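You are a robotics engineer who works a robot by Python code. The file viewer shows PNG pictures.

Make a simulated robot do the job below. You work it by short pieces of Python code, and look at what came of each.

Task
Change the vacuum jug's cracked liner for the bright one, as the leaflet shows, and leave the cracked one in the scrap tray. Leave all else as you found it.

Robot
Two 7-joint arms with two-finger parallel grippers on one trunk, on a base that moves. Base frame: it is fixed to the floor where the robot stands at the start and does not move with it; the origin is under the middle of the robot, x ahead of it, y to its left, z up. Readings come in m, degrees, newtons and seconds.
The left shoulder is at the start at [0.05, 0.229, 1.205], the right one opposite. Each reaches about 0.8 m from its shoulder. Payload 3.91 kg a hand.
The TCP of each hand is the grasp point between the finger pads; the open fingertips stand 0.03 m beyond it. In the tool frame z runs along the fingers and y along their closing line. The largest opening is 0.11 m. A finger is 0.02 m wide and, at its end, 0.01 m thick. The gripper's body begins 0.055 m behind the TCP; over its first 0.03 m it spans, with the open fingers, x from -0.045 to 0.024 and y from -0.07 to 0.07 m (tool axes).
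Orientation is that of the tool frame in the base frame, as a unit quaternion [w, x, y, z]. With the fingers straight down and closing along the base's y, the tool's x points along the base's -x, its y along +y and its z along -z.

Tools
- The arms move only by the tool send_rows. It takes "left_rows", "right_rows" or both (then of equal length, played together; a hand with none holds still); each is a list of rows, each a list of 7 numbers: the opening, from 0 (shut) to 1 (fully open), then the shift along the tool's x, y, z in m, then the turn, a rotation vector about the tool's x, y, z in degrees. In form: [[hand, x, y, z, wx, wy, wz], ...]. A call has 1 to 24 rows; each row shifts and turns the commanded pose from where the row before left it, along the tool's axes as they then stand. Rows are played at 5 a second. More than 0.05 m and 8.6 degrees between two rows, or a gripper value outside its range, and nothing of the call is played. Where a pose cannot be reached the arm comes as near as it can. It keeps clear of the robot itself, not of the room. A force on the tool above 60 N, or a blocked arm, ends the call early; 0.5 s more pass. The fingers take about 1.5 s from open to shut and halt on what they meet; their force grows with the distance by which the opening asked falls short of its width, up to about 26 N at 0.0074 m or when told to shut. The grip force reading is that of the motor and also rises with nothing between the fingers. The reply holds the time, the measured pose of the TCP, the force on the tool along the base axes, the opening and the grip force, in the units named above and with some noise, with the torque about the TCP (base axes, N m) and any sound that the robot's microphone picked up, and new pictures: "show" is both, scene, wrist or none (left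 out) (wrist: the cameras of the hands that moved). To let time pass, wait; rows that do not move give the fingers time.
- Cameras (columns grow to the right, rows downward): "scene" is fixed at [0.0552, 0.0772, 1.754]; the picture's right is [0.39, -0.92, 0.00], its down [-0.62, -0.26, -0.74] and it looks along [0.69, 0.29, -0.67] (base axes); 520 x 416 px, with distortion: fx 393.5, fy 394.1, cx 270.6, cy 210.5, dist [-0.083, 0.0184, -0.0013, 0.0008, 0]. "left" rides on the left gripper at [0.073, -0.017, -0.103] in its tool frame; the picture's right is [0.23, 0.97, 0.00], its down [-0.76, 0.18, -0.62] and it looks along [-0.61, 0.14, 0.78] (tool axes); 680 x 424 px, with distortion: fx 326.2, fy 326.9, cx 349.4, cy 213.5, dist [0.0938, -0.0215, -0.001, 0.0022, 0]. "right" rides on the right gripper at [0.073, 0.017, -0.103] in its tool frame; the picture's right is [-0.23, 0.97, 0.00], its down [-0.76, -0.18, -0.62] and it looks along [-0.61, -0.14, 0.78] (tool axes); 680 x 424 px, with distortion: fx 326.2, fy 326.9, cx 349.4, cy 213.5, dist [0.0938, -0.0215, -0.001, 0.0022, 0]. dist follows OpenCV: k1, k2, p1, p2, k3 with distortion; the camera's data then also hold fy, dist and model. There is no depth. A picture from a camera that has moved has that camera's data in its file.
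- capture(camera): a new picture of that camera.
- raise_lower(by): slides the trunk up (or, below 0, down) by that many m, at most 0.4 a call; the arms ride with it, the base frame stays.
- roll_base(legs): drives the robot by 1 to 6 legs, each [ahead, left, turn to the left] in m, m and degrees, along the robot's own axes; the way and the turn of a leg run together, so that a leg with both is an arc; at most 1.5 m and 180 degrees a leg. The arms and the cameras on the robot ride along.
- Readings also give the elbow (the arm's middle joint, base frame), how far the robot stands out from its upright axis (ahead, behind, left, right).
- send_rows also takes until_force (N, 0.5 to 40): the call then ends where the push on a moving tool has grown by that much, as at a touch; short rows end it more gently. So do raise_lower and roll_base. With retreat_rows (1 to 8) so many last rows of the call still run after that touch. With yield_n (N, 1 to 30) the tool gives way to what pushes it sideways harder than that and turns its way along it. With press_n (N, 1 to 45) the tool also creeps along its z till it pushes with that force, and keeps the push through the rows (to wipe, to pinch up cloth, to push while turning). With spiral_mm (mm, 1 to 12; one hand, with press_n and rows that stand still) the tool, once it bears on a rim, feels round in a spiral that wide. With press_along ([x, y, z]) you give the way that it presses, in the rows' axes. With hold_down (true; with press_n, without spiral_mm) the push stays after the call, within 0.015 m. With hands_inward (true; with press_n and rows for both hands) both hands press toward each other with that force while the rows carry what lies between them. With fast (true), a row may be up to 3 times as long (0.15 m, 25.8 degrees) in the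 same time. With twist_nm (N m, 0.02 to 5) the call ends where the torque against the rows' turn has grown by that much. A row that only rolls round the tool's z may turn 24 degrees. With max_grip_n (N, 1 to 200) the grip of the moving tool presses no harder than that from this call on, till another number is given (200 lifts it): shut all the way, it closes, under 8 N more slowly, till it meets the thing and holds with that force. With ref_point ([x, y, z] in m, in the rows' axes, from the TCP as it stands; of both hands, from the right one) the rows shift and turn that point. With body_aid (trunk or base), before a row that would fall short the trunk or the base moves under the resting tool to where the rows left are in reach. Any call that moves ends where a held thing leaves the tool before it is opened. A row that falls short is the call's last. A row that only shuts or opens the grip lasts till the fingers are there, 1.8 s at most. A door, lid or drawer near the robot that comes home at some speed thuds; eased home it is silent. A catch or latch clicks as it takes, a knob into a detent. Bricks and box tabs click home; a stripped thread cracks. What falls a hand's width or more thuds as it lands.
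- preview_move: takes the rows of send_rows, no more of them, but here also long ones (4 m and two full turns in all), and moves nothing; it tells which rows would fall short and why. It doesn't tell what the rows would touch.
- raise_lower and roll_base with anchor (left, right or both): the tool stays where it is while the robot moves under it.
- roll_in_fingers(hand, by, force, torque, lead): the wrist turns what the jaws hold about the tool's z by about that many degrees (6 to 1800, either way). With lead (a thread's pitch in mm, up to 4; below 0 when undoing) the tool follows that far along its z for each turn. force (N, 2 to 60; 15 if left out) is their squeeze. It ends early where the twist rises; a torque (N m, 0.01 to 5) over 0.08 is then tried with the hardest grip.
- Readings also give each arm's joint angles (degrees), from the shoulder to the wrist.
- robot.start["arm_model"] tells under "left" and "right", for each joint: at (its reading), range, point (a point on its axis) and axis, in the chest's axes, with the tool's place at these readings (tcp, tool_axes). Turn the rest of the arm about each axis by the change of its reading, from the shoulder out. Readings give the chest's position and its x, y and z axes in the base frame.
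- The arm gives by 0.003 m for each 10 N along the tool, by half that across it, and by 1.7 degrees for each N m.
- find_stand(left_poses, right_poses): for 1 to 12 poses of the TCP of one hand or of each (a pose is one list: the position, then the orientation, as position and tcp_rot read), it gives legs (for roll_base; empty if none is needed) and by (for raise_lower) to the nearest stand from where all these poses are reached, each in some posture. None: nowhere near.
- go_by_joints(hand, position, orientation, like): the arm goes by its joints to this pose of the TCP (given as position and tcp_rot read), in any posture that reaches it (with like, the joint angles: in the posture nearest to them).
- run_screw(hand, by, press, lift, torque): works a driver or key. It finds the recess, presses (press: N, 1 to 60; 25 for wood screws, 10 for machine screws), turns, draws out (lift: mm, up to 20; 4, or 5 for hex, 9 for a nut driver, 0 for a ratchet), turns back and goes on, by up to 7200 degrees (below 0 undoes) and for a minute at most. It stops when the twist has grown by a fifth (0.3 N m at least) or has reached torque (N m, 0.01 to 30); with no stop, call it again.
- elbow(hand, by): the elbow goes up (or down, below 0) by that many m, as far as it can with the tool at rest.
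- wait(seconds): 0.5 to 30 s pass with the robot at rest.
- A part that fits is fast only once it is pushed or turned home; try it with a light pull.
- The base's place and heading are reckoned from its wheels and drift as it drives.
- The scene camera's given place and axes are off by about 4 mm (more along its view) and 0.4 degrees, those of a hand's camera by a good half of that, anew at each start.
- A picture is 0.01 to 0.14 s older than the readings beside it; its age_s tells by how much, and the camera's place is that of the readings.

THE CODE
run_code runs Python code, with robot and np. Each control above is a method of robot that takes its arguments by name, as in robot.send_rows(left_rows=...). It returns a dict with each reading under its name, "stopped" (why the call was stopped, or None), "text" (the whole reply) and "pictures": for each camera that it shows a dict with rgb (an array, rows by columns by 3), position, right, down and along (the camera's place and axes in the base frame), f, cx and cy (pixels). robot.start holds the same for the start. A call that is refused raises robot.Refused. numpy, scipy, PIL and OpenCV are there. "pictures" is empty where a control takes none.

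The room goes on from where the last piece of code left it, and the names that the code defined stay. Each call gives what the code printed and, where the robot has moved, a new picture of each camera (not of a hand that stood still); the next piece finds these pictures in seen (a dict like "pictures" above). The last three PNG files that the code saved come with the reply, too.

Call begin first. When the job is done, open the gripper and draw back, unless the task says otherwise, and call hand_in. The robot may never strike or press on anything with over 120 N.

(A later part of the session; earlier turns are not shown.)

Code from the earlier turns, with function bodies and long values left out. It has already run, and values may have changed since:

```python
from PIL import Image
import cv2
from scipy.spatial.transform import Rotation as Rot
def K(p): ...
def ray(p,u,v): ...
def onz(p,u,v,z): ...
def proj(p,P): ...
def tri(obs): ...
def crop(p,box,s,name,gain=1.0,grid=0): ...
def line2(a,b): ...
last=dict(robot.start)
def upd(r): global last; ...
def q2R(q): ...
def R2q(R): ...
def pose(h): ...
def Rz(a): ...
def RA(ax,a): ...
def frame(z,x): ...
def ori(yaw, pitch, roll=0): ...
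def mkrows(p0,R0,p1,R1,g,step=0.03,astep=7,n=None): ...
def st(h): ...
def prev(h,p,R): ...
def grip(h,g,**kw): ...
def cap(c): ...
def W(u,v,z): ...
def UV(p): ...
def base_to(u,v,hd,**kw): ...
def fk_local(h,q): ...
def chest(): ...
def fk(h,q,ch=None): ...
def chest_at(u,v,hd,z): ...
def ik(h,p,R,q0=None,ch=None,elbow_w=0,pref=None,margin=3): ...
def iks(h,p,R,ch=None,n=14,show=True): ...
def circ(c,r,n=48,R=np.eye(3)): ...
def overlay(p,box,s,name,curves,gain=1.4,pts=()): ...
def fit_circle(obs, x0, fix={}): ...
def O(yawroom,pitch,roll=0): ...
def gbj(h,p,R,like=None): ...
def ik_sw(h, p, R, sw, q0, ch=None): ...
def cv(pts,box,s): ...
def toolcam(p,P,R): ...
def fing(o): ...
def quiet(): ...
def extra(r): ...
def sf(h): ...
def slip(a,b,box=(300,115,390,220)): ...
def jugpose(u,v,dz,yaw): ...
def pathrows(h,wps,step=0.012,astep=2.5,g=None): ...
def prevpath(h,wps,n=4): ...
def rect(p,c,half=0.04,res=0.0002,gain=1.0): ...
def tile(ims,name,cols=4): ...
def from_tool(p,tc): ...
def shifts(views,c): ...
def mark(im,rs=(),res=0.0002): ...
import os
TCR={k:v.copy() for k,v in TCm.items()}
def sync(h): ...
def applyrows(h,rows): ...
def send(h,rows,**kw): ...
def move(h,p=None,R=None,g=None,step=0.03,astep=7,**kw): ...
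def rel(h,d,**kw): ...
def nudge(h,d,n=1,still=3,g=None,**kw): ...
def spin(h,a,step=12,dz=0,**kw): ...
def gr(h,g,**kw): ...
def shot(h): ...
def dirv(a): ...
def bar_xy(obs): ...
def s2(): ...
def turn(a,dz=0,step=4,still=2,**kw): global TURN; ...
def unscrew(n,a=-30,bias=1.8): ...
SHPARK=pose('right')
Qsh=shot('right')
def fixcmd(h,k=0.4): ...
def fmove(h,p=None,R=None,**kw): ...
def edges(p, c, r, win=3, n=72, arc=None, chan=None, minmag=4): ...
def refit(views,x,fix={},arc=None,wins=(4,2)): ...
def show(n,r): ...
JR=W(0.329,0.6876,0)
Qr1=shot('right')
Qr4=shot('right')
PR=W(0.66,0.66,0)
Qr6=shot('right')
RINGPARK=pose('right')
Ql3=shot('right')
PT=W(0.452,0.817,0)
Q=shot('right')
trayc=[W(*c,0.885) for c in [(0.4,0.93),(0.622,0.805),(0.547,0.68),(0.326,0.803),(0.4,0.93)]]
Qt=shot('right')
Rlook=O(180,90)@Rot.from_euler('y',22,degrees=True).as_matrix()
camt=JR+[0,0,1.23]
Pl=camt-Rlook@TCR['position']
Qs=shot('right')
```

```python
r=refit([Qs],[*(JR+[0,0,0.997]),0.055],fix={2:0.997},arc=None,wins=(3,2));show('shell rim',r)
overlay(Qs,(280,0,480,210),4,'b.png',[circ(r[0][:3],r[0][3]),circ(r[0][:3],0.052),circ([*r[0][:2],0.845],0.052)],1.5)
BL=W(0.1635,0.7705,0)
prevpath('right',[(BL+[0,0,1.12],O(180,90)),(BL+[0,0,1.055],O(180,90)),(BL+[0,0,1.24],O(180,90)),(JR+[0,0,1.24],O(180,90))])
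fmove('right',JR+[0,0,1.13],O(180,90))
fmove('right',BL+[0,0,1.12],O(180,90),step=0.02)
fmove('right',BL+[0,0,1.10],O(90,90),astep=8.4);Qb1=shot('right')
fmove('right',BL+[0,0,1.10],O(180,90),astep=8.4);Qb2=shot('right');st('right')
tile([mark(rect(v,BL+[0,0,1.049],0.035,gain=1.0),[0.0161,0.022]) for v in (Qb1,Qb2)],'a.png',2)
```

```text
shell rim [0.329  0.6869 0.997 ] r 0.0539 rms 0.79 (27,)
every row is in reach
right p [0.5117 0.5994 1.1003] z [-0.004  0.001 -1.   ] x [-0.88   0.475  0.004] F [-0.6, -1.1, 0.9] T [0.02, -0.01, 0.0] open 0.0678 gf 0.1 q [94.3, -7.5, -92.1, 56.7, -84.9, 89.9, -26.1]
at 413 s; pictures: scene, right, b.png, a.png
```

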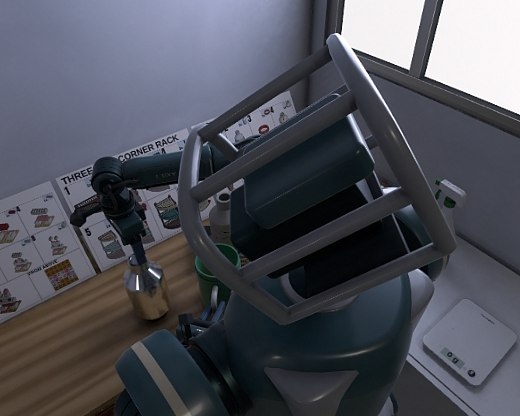

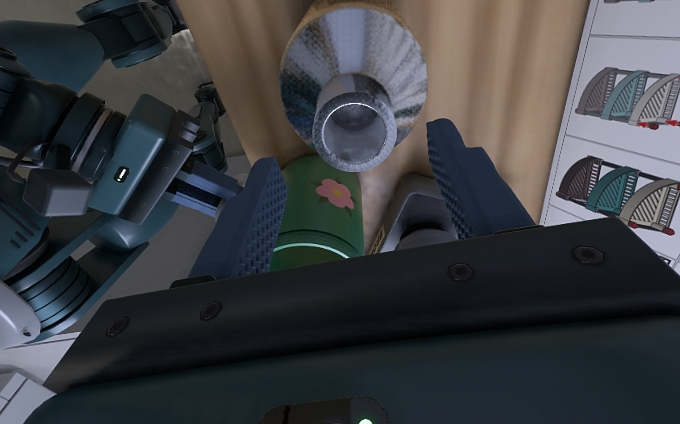

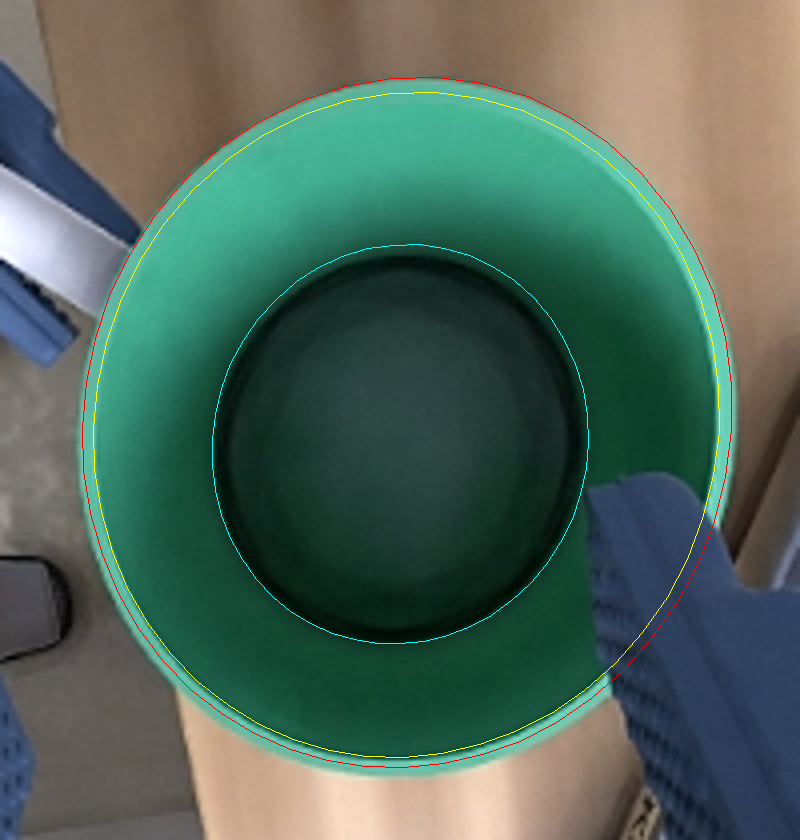

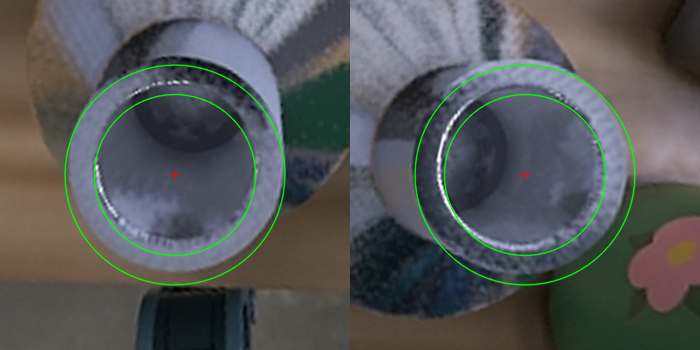

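```python
BL=W(0.1633,0.7719,0)
fmove('right',BL+[0,0,1.085],O(180,90),g=0.58,step=0.01)
move('right',BL+[0,0,1.052],step=0.004,until_force=3);s2()
Qn0=shot('right')
gr('right',0.45);gr('right',0.0,max_grip_n=20);nudge('right',[0,0,0],still=2);s2();print(last['right_finger_force'])
Qn1=shot('right')
for i in range(3):
    nudge('right',[0,0,0.002],n=2,still=3);s2()
Qn2=shot('right')
tile([cv2.resize(q['rgb'][0:260,240:470],None,fx=2.4,fy=2.4,interpolation=cv2.INTER_CUBIC) for q in(Qn1,Qn2,Ql3)],'a.png',3)
print(slip(Qn1,Qn2,(300,140,410,235)))
```

```text
R [0.1632 0.7711 1.0529] yaw -180.0 F [-0.6  0.  -0.2] T [0.02 0.02 0.03] 0.0637 | L F [-0.2  0.5  0.2] T [ 0.03  0.05 -0.02]
R [0.1632 0.771  1.0528] yaw -180.0 F [-0.4 -0.9  0. ] T [-0.01  0.02  0.  ] 0.0434 | L F [-0.3  1.1 -0.3] T [ 0.06  0.03 -0.04]
18.2
R [0.1637 0.7714 1.0544] yaw -180.0 F [-0.2  0.1 -2.5] T [-0.01 -0.    0.02] 0.0434 | L F [ 0.8 -0.   0. ] T [ 0.08  0.02 -0.03]
R [0.1643 0.7707 1.0556] yaw -180.0 F [-0.5  0.5 -3.8] T [ 0.03 -0.01  0.  ] 0.0434 | L F [0.  0.1 0.5] T [0.03 0.04 0.  ]
R [0.1635 0.7714 1.057 ] yaw -180.0 F [-0.6 -0.6 -3.2] T [ 0.02 -0.04  0.05] 0.0434 | L F [-0.2 -0.9  1.7] T [ 0.05  0.04 -0.02]
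(0.03, -0.02, 0.87)
at 422 s; pictures: scene, right, a.png
```

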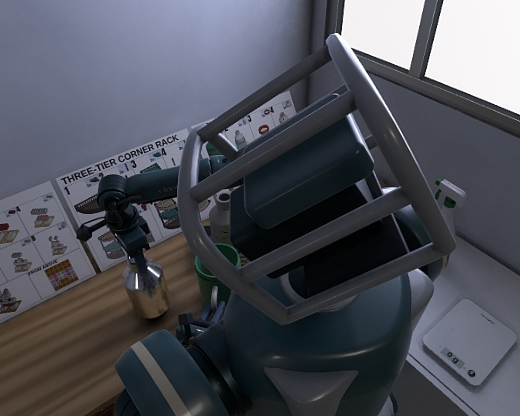

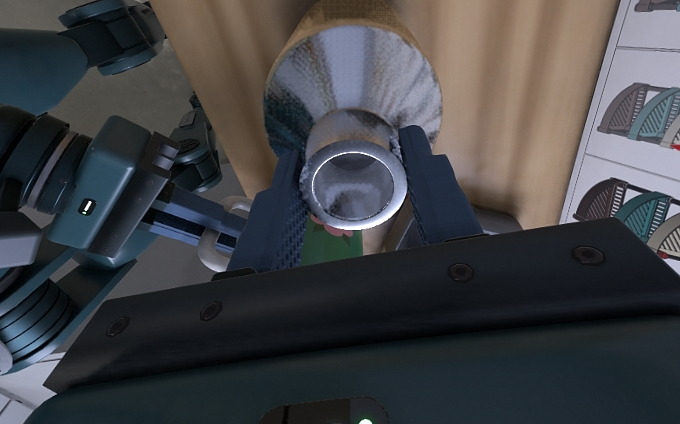

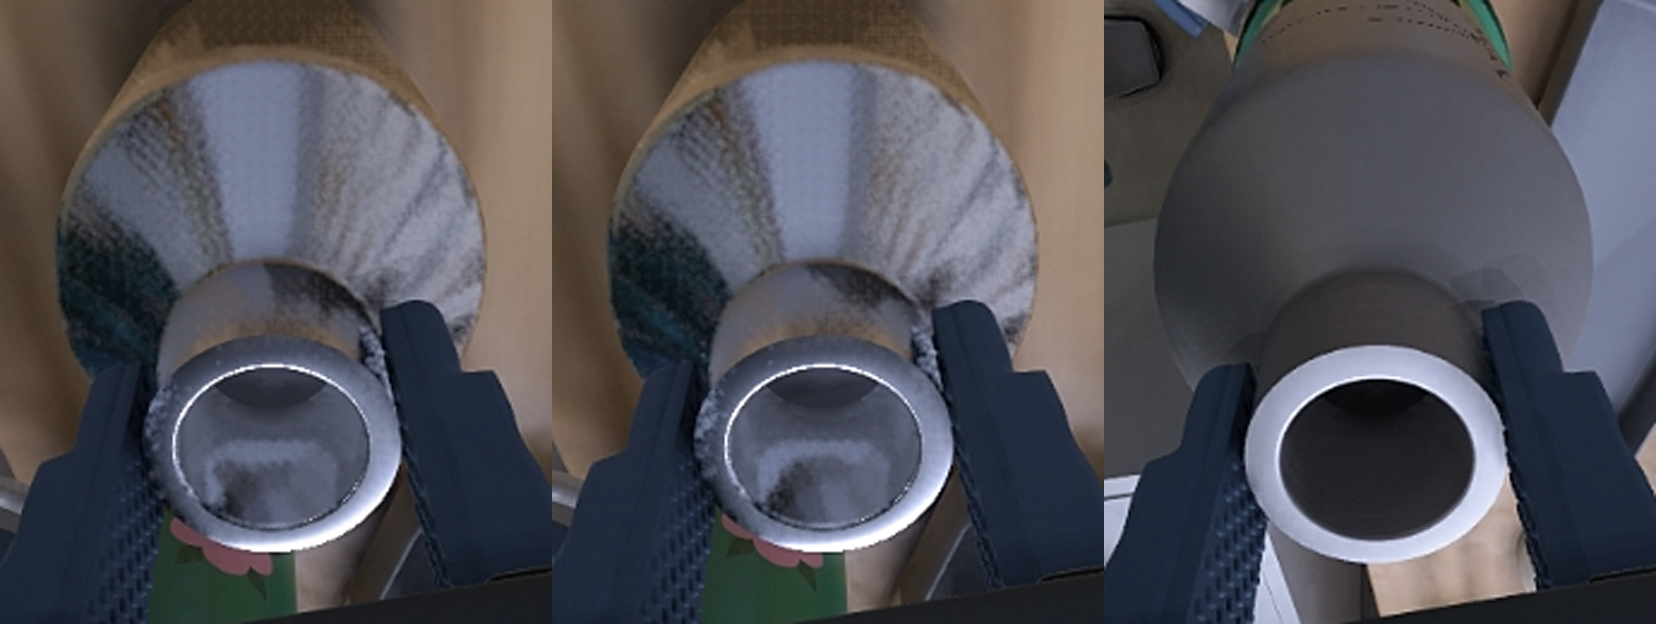

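```python
fmove('right',BL+[0,0,1.15],O(180,90),step=0.012)
fmove('right',BL+W(0.02,-0.01,1.24),O(180,90),step=0.012);s2();st('right')
JS=W(0.3296,0.6876,0)
fmove('right',JS+[0,0,1.24],O(180,90),step=0.012);s2()
fmove('right',JS+[0,0,1.225],O(180,90),step=0.005);s2();st('right')
Q=shot('right');print(slip(Qn2,Q,(300,140,410,235)))
tile([cv2.resize(q['rgb'][0:160,240:470],None,fx=3,fy=3,interpolation=cv2.INTER_CUBIC) for q in(Q,Ql3)],'a.png',2)
```

```text
R [0.1833 0.7604 1.2401] yaw -180.0 F [ 0.9  0.  -2.4] T [ 0.    0.   -0.02] 0.0434 | L F [-0.4 -0.3  0.5] T [0.03 0.07 0.02]
right p [0.5239 0.5808 1.2401] z [-0.002  0.    -1.   ] x [-0.879  0.477  0.002] F [0.8, -0.4, -2.4] T [0.0, 0.0, -0.02] open 0.0434 gf 17.8 q [107.3, -6.3, -84.4, 53.8, -77.9, 102.8, -27.8]
R [0.3306 0.6859 1.2402] yaw -180.0 F [-0.5  0.2 -4.3] T [ 0.   -0.01 -0.01] 0.0434 | L F [ 0.  -0.2  1. ] T [ 0.11  0.05 -0.01]
R [0.3302 0.6874 1.2262] yaw -180.0 F [-0.4 -0.2 -4.3] T [0.05 0.02 0.01] 0.0434 | L F [-0.3  0.1  1.1] T [ 0.13  0.07 -0.01]
right p [0.6182 0.4465 1.2262] z [ 0.004 -0.007 -1.   ] x [-0.879  0.477 -0.007] F [-0.4, 0.0, -4.3] T [0.05, -0.01, 0.01] open 0.0434 gf 17.7 q [109.1, 26.4, -86.1, 97.8, -70.9, 100.0, -16.6]
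(0.19, 0.29, 0.67)
at 431 s; pictures: scene, right, a.png
```

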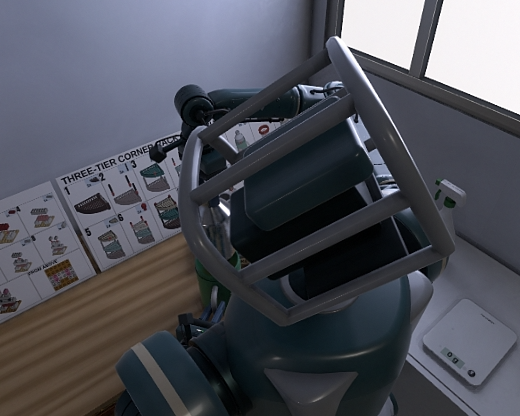

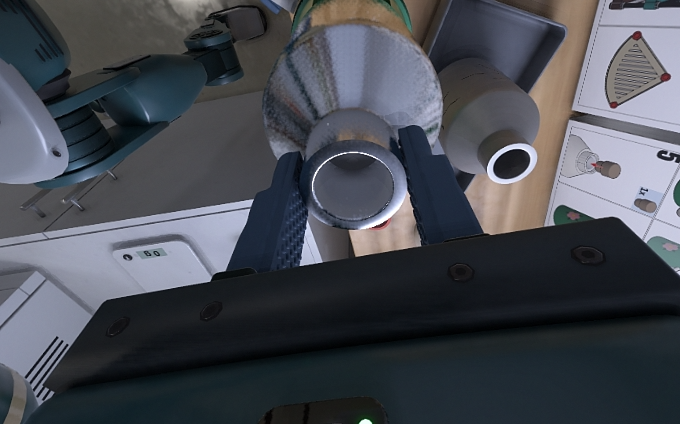

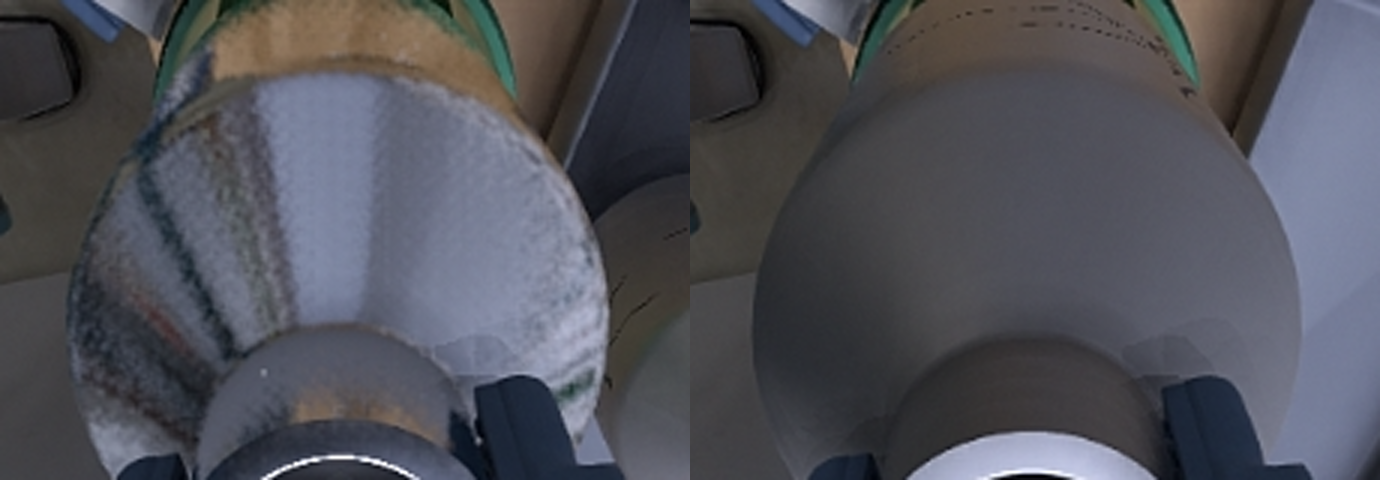

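```python
nudge('right',W(-0.001,0.0005,0),still=1)
r=nudge('right',[0,0,-0.045],n=18,still=0,until_force=3);s2()
if not r['stopped']:
    r=nudge('right',[0,0,-0.06],n=15,still=0,until_force=3);s2()
if not r['stopped']:
    r=nudge('right',[0,0,-0.048],n=15,still=0,until_force=3);s2()
```

```text
R [0.3292 0.6888 1.1801] yaw -180.0 F [ 0.7 -0.4 -3.7] T [ 0.   -0.01 -0.02] 0.0434 | L F [-0.2  0.4  0.2] T [ 0.01  0.   -0.01]
R [0.3292 0.6894 1.1196] yaw -179.8 F [-0.1  0.2 -4.1] T [-0.01 -0.03  0.02] 0.0434 | L F [-1.2 -0.1  0.9] T [0.08 0.01 0.01]
R [0.3295 0.6878 1.0723] yaw -180.0 F [-0.7  1.  -3.1] T [ 0.03  0.04 -0.02] 0.0434 | L F [0.7 0.8 0.2] T [0.02 0.05 0.  ]
at 443 s; pictures: scene, right
```

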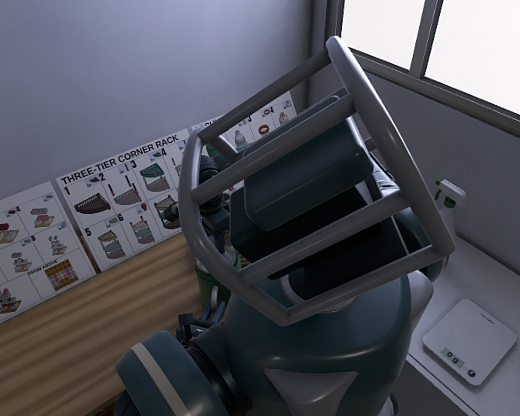

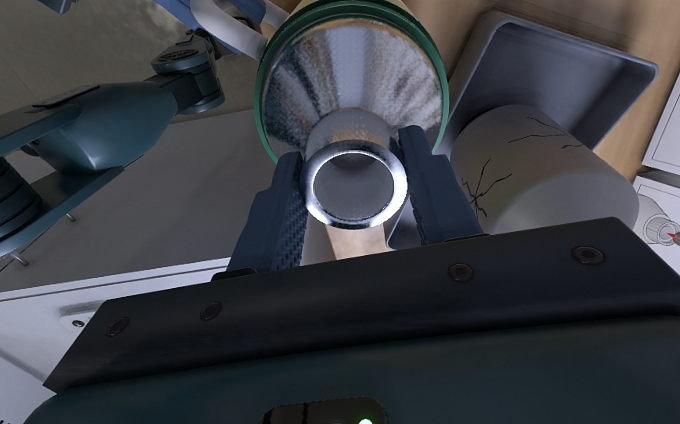

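```python
nudge('right',W(0.0004,-0.0006,0),still=1)
r=nudge('right',[0,0,-0.018],n=24,still=0,until_force=3);s2()
nudge('right',[0,0,0],still=3);s2()
for i in range(3):
    if last['right_ft_force'][2]<-1.0: nudge('right',[0,0,-0.0006],still=3);s2()
gr('right',0.41);gr('right',0.62);s2()
fmove('right',JS+[0,0,1.10],O(180,90),step=0.008);Qa=shot('right')
fmove('right',JS+[0,0,1.10],O(90,90),astep=8.4);Qb=shot('right')
fmove('right',JS+[0,0,1.10],O(0,90),astep=8.4);Qc=shot('right')
fmove('right',JS+[0,0,1.10],O(135,90),astep=8.4)
fmove('right',JS+[0,0,1.10],O(270,90),astep=8.4);Qd=shot('right')
VS=[Qa,Qb,Qc,Qd]
tile([mark(rect(v,JS+[0,0,1.0547],0.035,gain=1.1),[0.0161,0.022]) for v in VS],'a.png',4)
tile([mark(rect(v,JS+[0,0,0.997],0.065,res=0.0002,gain=1.2),[0.055]) for v in VS],'b.png',2)
```

```text
>> stopped in row 21 (right hand): the force on the tool changed by as much as was asked; the commanded pose now lies on the row's line, as far along as the tool got
R [0.3286 0.688  1.0611] yaw -180.0 F [ 0.2 -0.4 -2.6] T [-0.07 -0.02 -0.03] 0.0434 | L F [ 0.  -0.1  0.6] T [0.1  0.11 0.05]
R [0.3286 0.6881 1.0611] yaw -180.0 F [-1.5 -0.  -4. ] T [0.03 0.04 0.  ] 0.0434 | L F [ 0.3 -0.3  0.4] T [0.04 0.07 0.05]
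R [0.3304 0.6879 1.0604] yaw -179.9 F [-0.8  0.9 -0.4] T [0.03 0.06 0.02] 0.0434 | L F [-0.5 -0.2  0.6] T [ 0.07  0.1  -0.06]
R [0.3294 0.6876 1.0585] yaw -180.0 F [-0.   0.7 -0.2] T [ 0.01  0.05 -0.02] 0.068 | L F [0.5 0.3 0.2] T [ 0.01  0.03 -0.1 ]
at 466 s; pictures: scene, right, a.png, b.png
```

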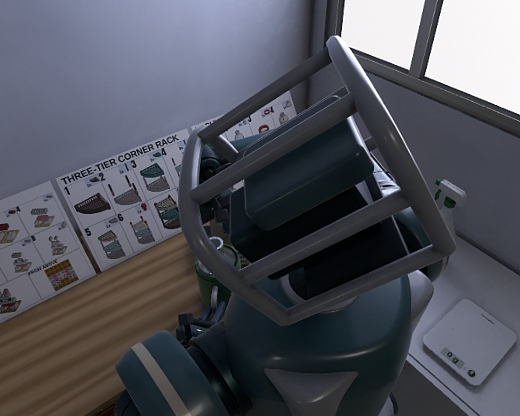

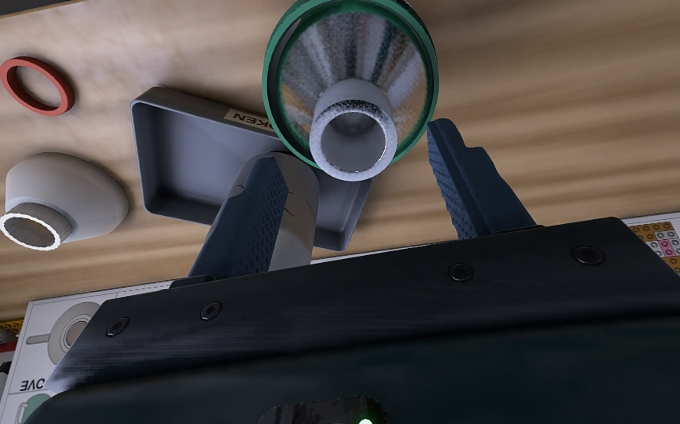

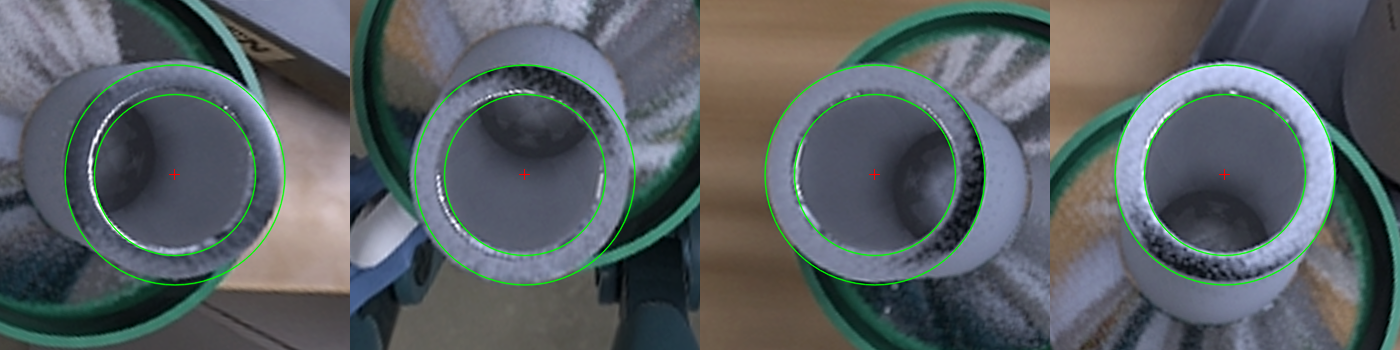

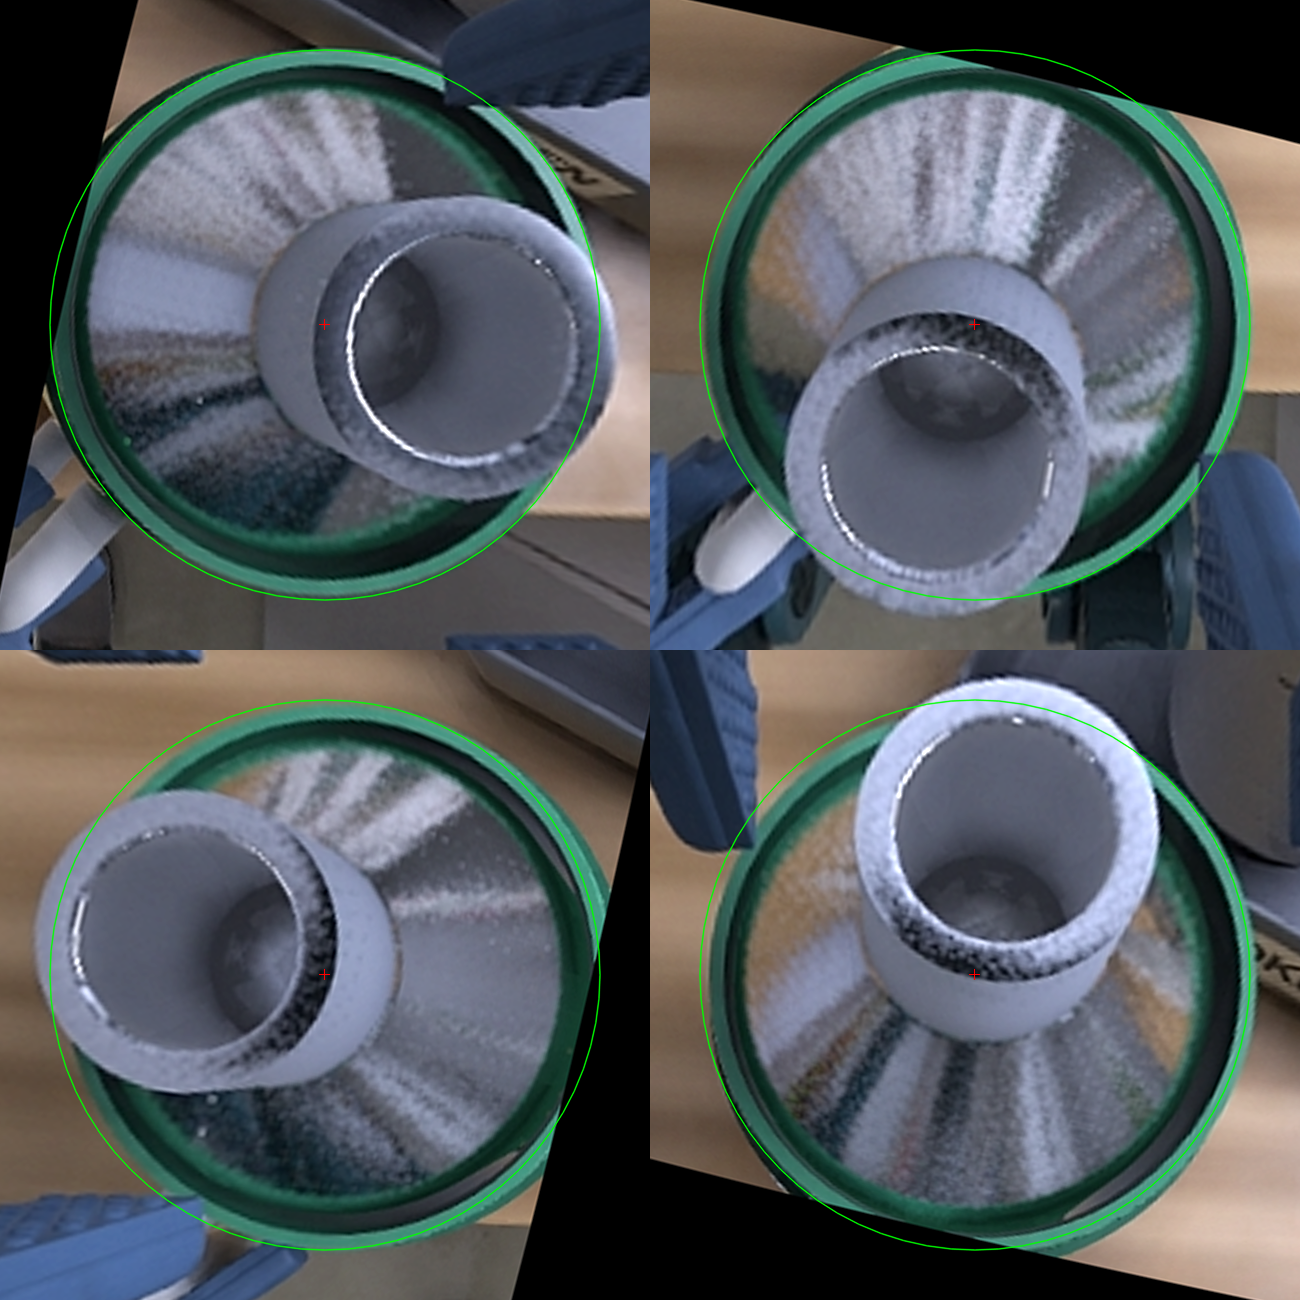

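```python
LN=W(0.3292,0.6882,0)
fmove('right',JS+[0,0,1.13],O(180,90),astep=8.4,g=0.68)
fmove('right',PR+[0,0,1.13],O(180,90),step=0.03)
PR2=RINGPARK[0].copy();PR2[2]=0
fmove('right',PR2+[0,0,0.92],O(180,90),step=0.025)
fmove('right',PR2+[0,0,0.885],O(180,90),step=0.01);Q=shot('right')
r=refit([Q],[*(PR2+[0,0,0.8495]),0.0228],fix={2:0.8495});show('ring',r);print(UV(PR2),UV(Q['P']))
tile([mark(rect(Q,PR2+[0,0,0.8495],0.04),[0.0228,0.028]),mark(rect(Qr6,Qr6['P']*[1,1,0]+[0,0,0.8495],0.04),[0.0228,0.028])],'a.png',2)
```

```text
ring [0.6619 0.6607 0.8495] r 0.0236 rms 1.03 (13,)
[0.6611 0.6608 0.    ] [0.6605 0.6605 0.8856]
at 475 s; pictures: scene, right, a.png
```

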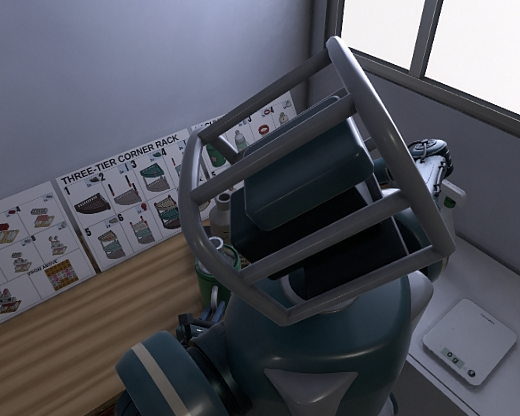

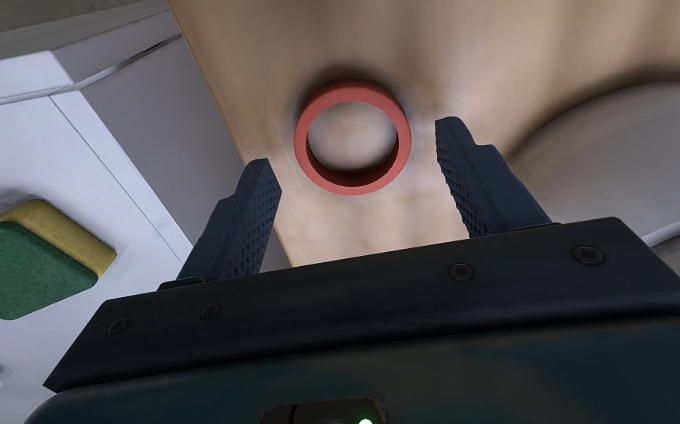

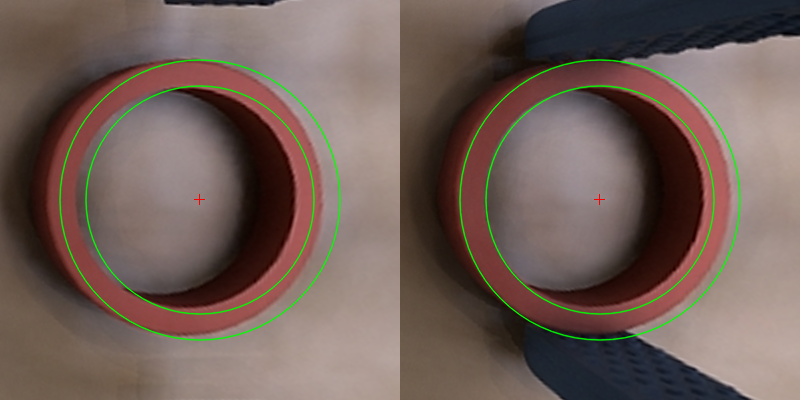

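```python
nudge('right',W(-0.001,0.0004,0),still=1)
r=nudge('right',[0,0,-0.02],n=16,still=0,until_force=2.5);s2()
nudge('right',[0,0,0.0006],still=2);s2()
Q=shot('right')
def redmask(p):
    a=p['rgb'].astype(float);return np.clip((a[...,0]-a[...,1]*1.45)/25,0,1)
def redcen(p,box=(285,80,425,235)):
    m=redmask(p)[box[1]:box[3],box[0]:box[2]]>0.5;col=m[:,60:75].any(1);ys=np.where(col)[0];xs=np.where(m.any(0))[0]
    return ys.min()+box[1],ys.max()+box[1],xs.min()+box[0],xs.max()+box[0]
print(redcen(Q),redcen(Qr6),redcen(Qr4))
tile([cv2.resize(q['rgb'][60:250,260:450],None,fx=3,fy=3,interpolation=cv2.INTER_CUBIC) for q in(Q,Qr6)],'a.png',2)
```

```text
R [0.66   0.6622 0.8667] yaw 179.8 F [-0.5 -0.6  0. ] T [0.01 0.03 0.03] 0.0751 | L F [ 0.1 -0.4 -0.1] T [0.05 0.12 0.02]
R [0.6593 0.6612 0.8676] yaw 179.9 F [-0.4 -0.1  0.2] T [0.   0.   0.01] 0.0751 | L F [ 0.2 -0.5  0.5] T [ 0.05 -0.05 -0.12]
(np.int64(97), np.int64(218), np.int64(287), np.int64(414)) (np.int64(96), np.int64(217), np.int64(289), np.int64(416)) (np.int64(96), np.int64(216), np.int64(288), np.int64(416))
at 480 s; pictures: scene, right, a.png
```

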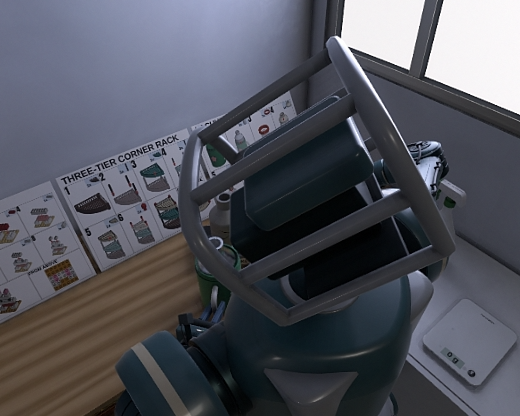

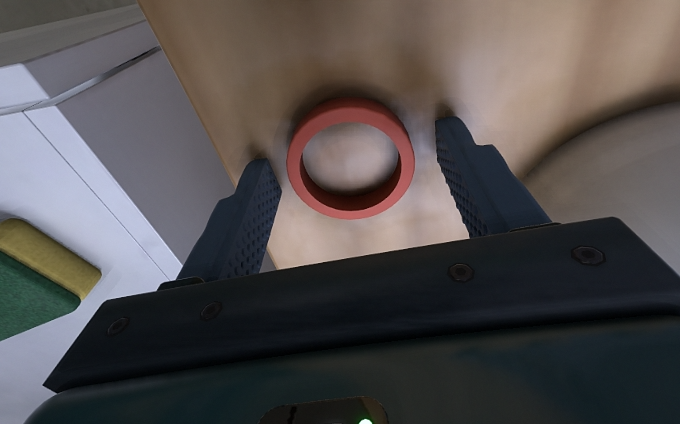

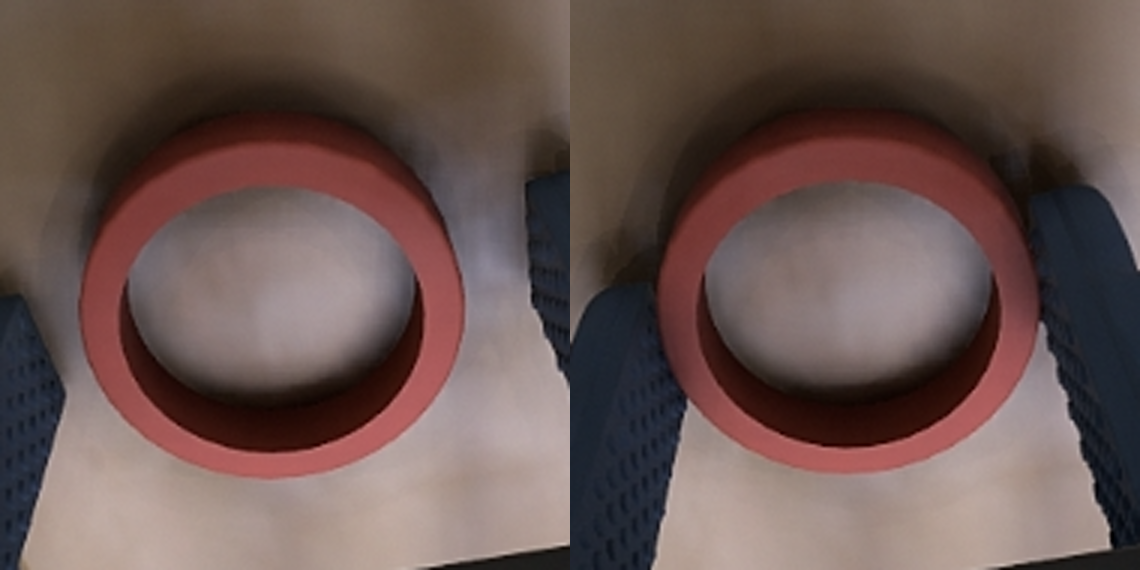

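```python
gr('right',0.56);gr('right',0.0,max_grip_n=14);nudge('right',[0,0,0],still=2);s2()
nudge('right',[0,0,0.02],n=5,still=1);Q=shot('right');print(redcen(Q))
fmove('right',PR2+[0,0,1.13],O(180,90),step=0.025)
fmove('right',LN+[0,0,1.13],O(180,90),step=0.025)
fmove('right',LN+[0,0,1.105],O(180,90),step=0.01)
fmove('right',LN+[0,0,1.091],O(180,90),step=0.004,until_force=2.5);s2()
Q=shot('right');print(redcen(Q))
crop(Q,(270,70,440,230),4,'a.png',1.5,10);crop(Qr4,(270,70,440,230),4,'b.png',1.5,10)
Image.fromarray(np.hstack([np.array(Image.open('a.png')),np.array(Image.open('b.png'))])).save('a.png');os.remove('b.png')
```

```text
R [0.6593 0.6611 0.8677] yaw 179.7 F [0.1 0.6 0.5] T [-0.    0.01 -0.02] 0.0562 | L F [-0.3 -1.1  0. ] T [0.1  0.15 0.08]
(np.int64(97), np.int64(218), np.int64(289), np.int64(416))
R [0.3294 0.6869 1.0929] yaw -179.9 F [-0.5  0.1  0.3] T [-0.03 -0.01  0.01] 0.0562 | L F [ 0.2  1.  -0.3] T [ 0.09  0.11 -0.07]
(np.int64(97), np.int64(218), np.int64(288), np.int64(417))
at 492 s; pictures: scene, right, a.png
```

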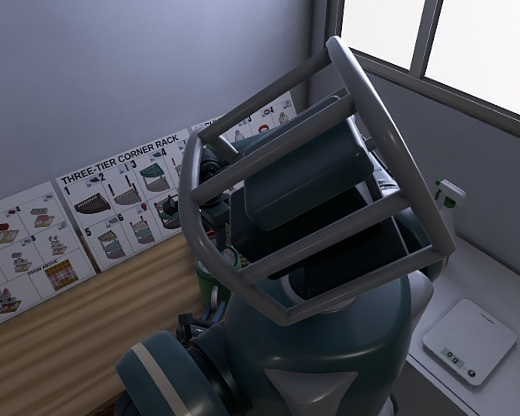

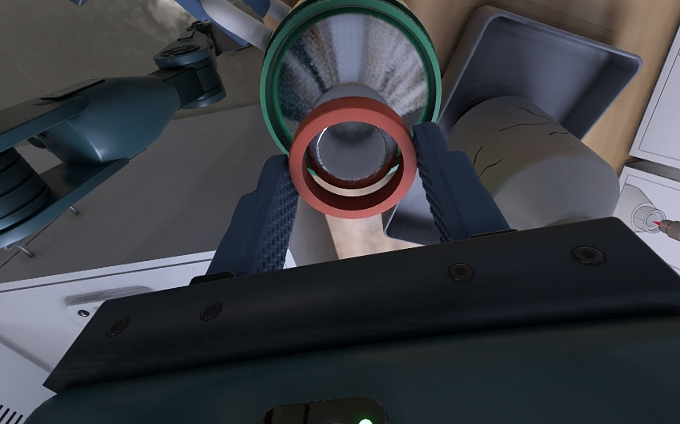

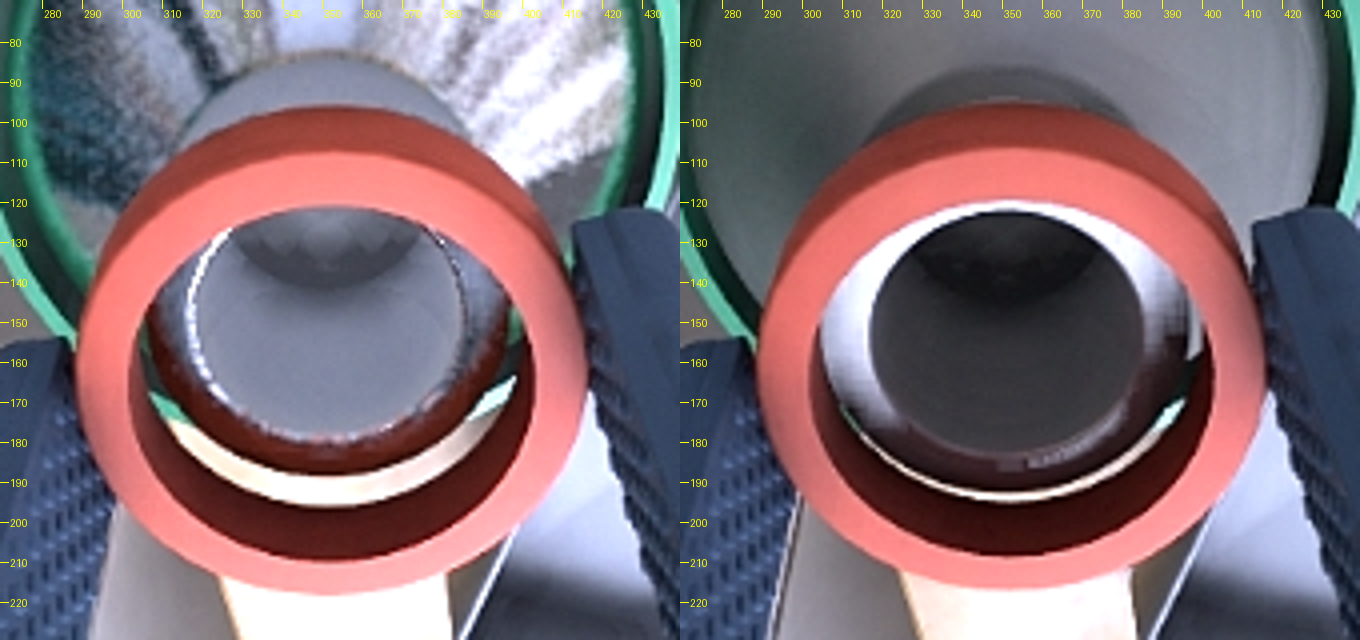

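```python
nudge('right',[0,0,-0.004],n=4,still=2,until_force=2.5);s2();Q1=shot('right')
r=nudge('right',[0,0,-0.008],n=12,still=0,until_force=2.5);s2();Q2=shot('right')
crop(Q1,(270,70,440,230),4,'a.png',1.5,10);crop(Q2,(270,70,440,230),4,'b.png',1.5,10)
Image.fromarray(np.hstack([np.array(Image.open('a.png')),np.array(Image.open('b.png'))])).save('a.png');os.remove('b.png')
```

```text
R [0.3301 0.6866 1.0878] yaw -179.9 F [-0.1  0.8 -0.4] T [ 0.04  0.02 -0.02] 0.0562 | L F [ 0.1 -0.3  0.2] T [0.05 0.12 0.09]
R [0.3299 0.6879 1.0801] yaw -179.9 F [-0.7 -0.6 -0.5] T [-0.01 -0.02 -0.03] 0.0562 | L F [-0.1 -0.5  0.6] T [ 0.07  0.06 -0.07]
at 496 s; pictures: scene, right, a.png
```

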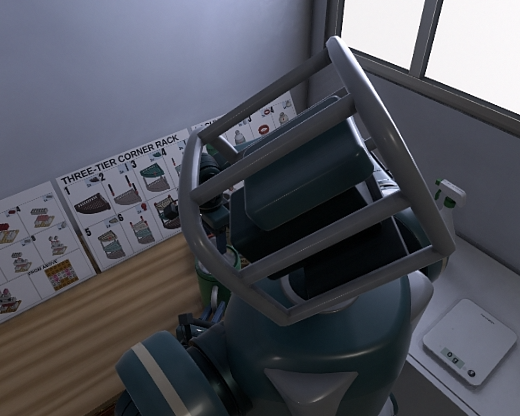

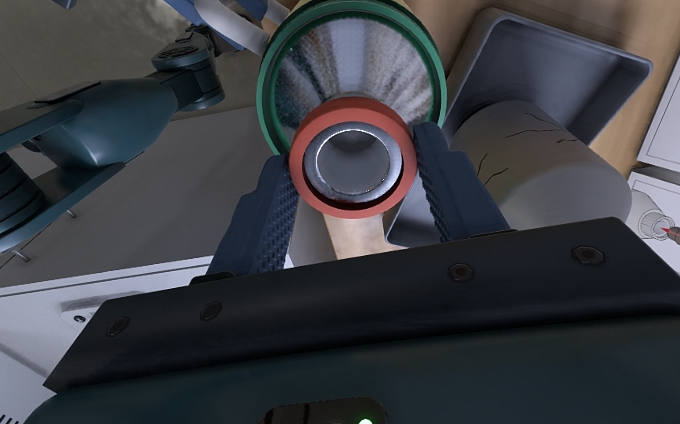

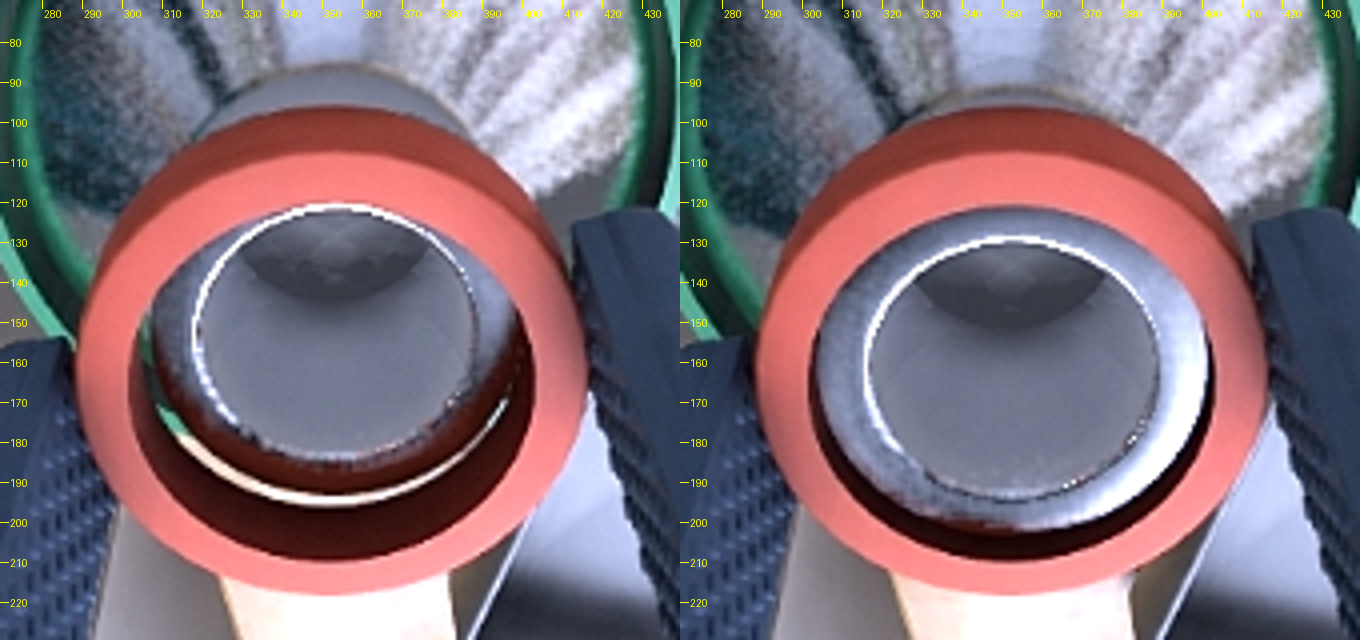

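```python
r=nudge('right',[0,0,-0.028],n=24,still=0,until_force=2.5);s2()
nudge('right',[0,0,0],still=3);s2();Q2=shot('right')
crop(Q2,(270,70,440,250),4,'a.png',1.5,10);crop(Qr1,(270,70,440,250),4,'b.png',1.5,10)
Image.fromarray(np.hstack([np.array(Image.open('a.png')),np.array(Image.open('b.png'))])).save('a.png');os.remove('b.png')
```

```text
>> stopped in row 23 (right hand): the force on the tool changed by as much as was asked; the commanded pose now lies on the row's line, as far along as the tool got
R [0.3296 0.6877 1.0539] yaw -179.9 F [-0.5  0.9  0.3] T [-0.04  0.   -0.01] 0.0562 | L F [ 0.5 -1.1 -1.2] T [ 0.1  -0.05 -0.06]
R [0.3295 0.6877 1.0539] yaw -179.9 F [ 1.1 -0.5 -1.2] T [-0.04 -0.01  0.  ] 0.0562 | L F [ 1.5  0.4 -0.2] T [0.05 0.07 0.06]
at 502 s; pictures: scene, right, a.png
```

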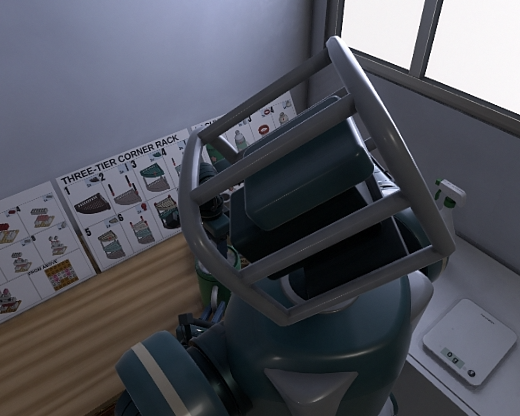

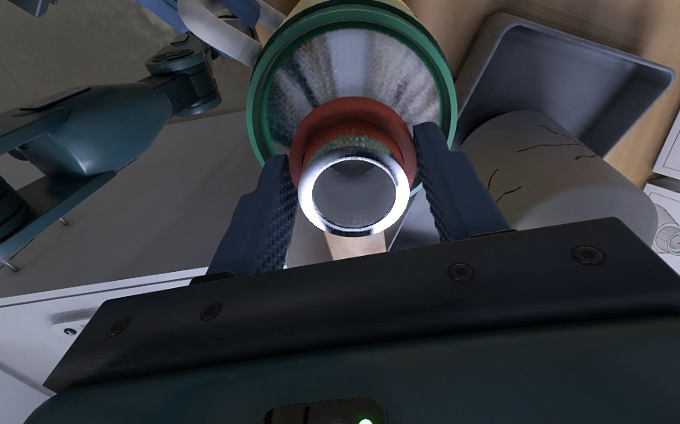

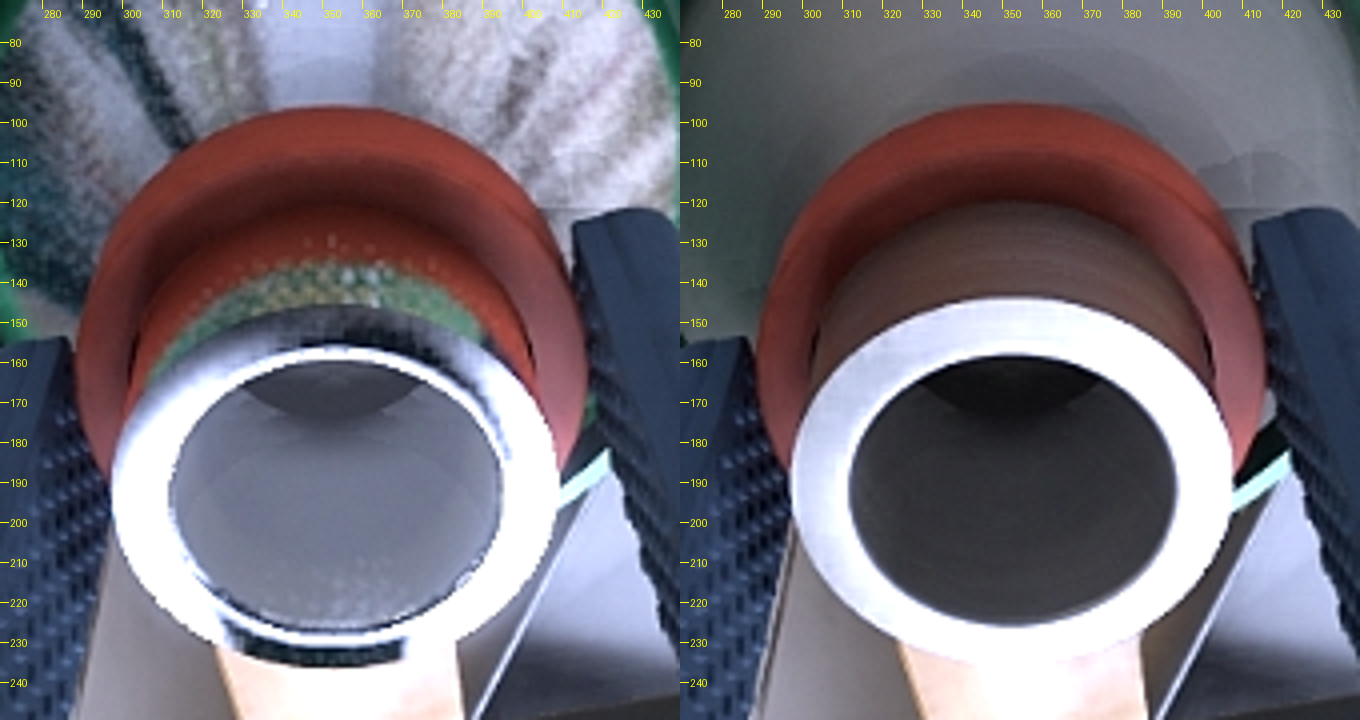

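```python
gr('right',0.55);gr('right',0.70,max_grip_n=200)
fmove('right',LN+[0,0,1.10],O(180,90),step=0.008);Qring=shot('right')
fmove('right',LN+[0,0,1.14],O(180,90),step=0.02)
PS2=SHPARK[0]*[1,1,0]
fmove('right',W(0.55,0.70,1.14),O(180,90),step=0.03)
fmove('right',PS2+[0,0,1.12],O(180,90),step=0.03)
fmove('right',PS2+[0,0,0.97],O(180,90),step=0.02)
fmove('right',PS2+[0,0,0.95],O(180,90),step=0.01)
move('right',PS2+[0,0,0.9325],O(180,90),step=0.004,until_force=3);s2()
Q=shot('right')
tile([cv2.resize(q['rgb'][0:250,230:480],None,fx=2,fy=2,interpolation=cv2.INTER_CUBIC) for q in(Qring,Q,Qsh)],'a.png',3)
print(slip(Qsh,Q,(295,80,410,230)))
```

```text
R [0.7266 0.7871 0.9325] yaw 179.9 F [-0.8  0.2  0. ] T [-0.02 -0.02  0.01] 0.0774 | L F [ 0.3  0.5 -0.2] T [ 0.12 -0.04 -0.11]
(-1.12, 1.4, 0.95)
at 515 s; pictures: scene, right, a.png
```

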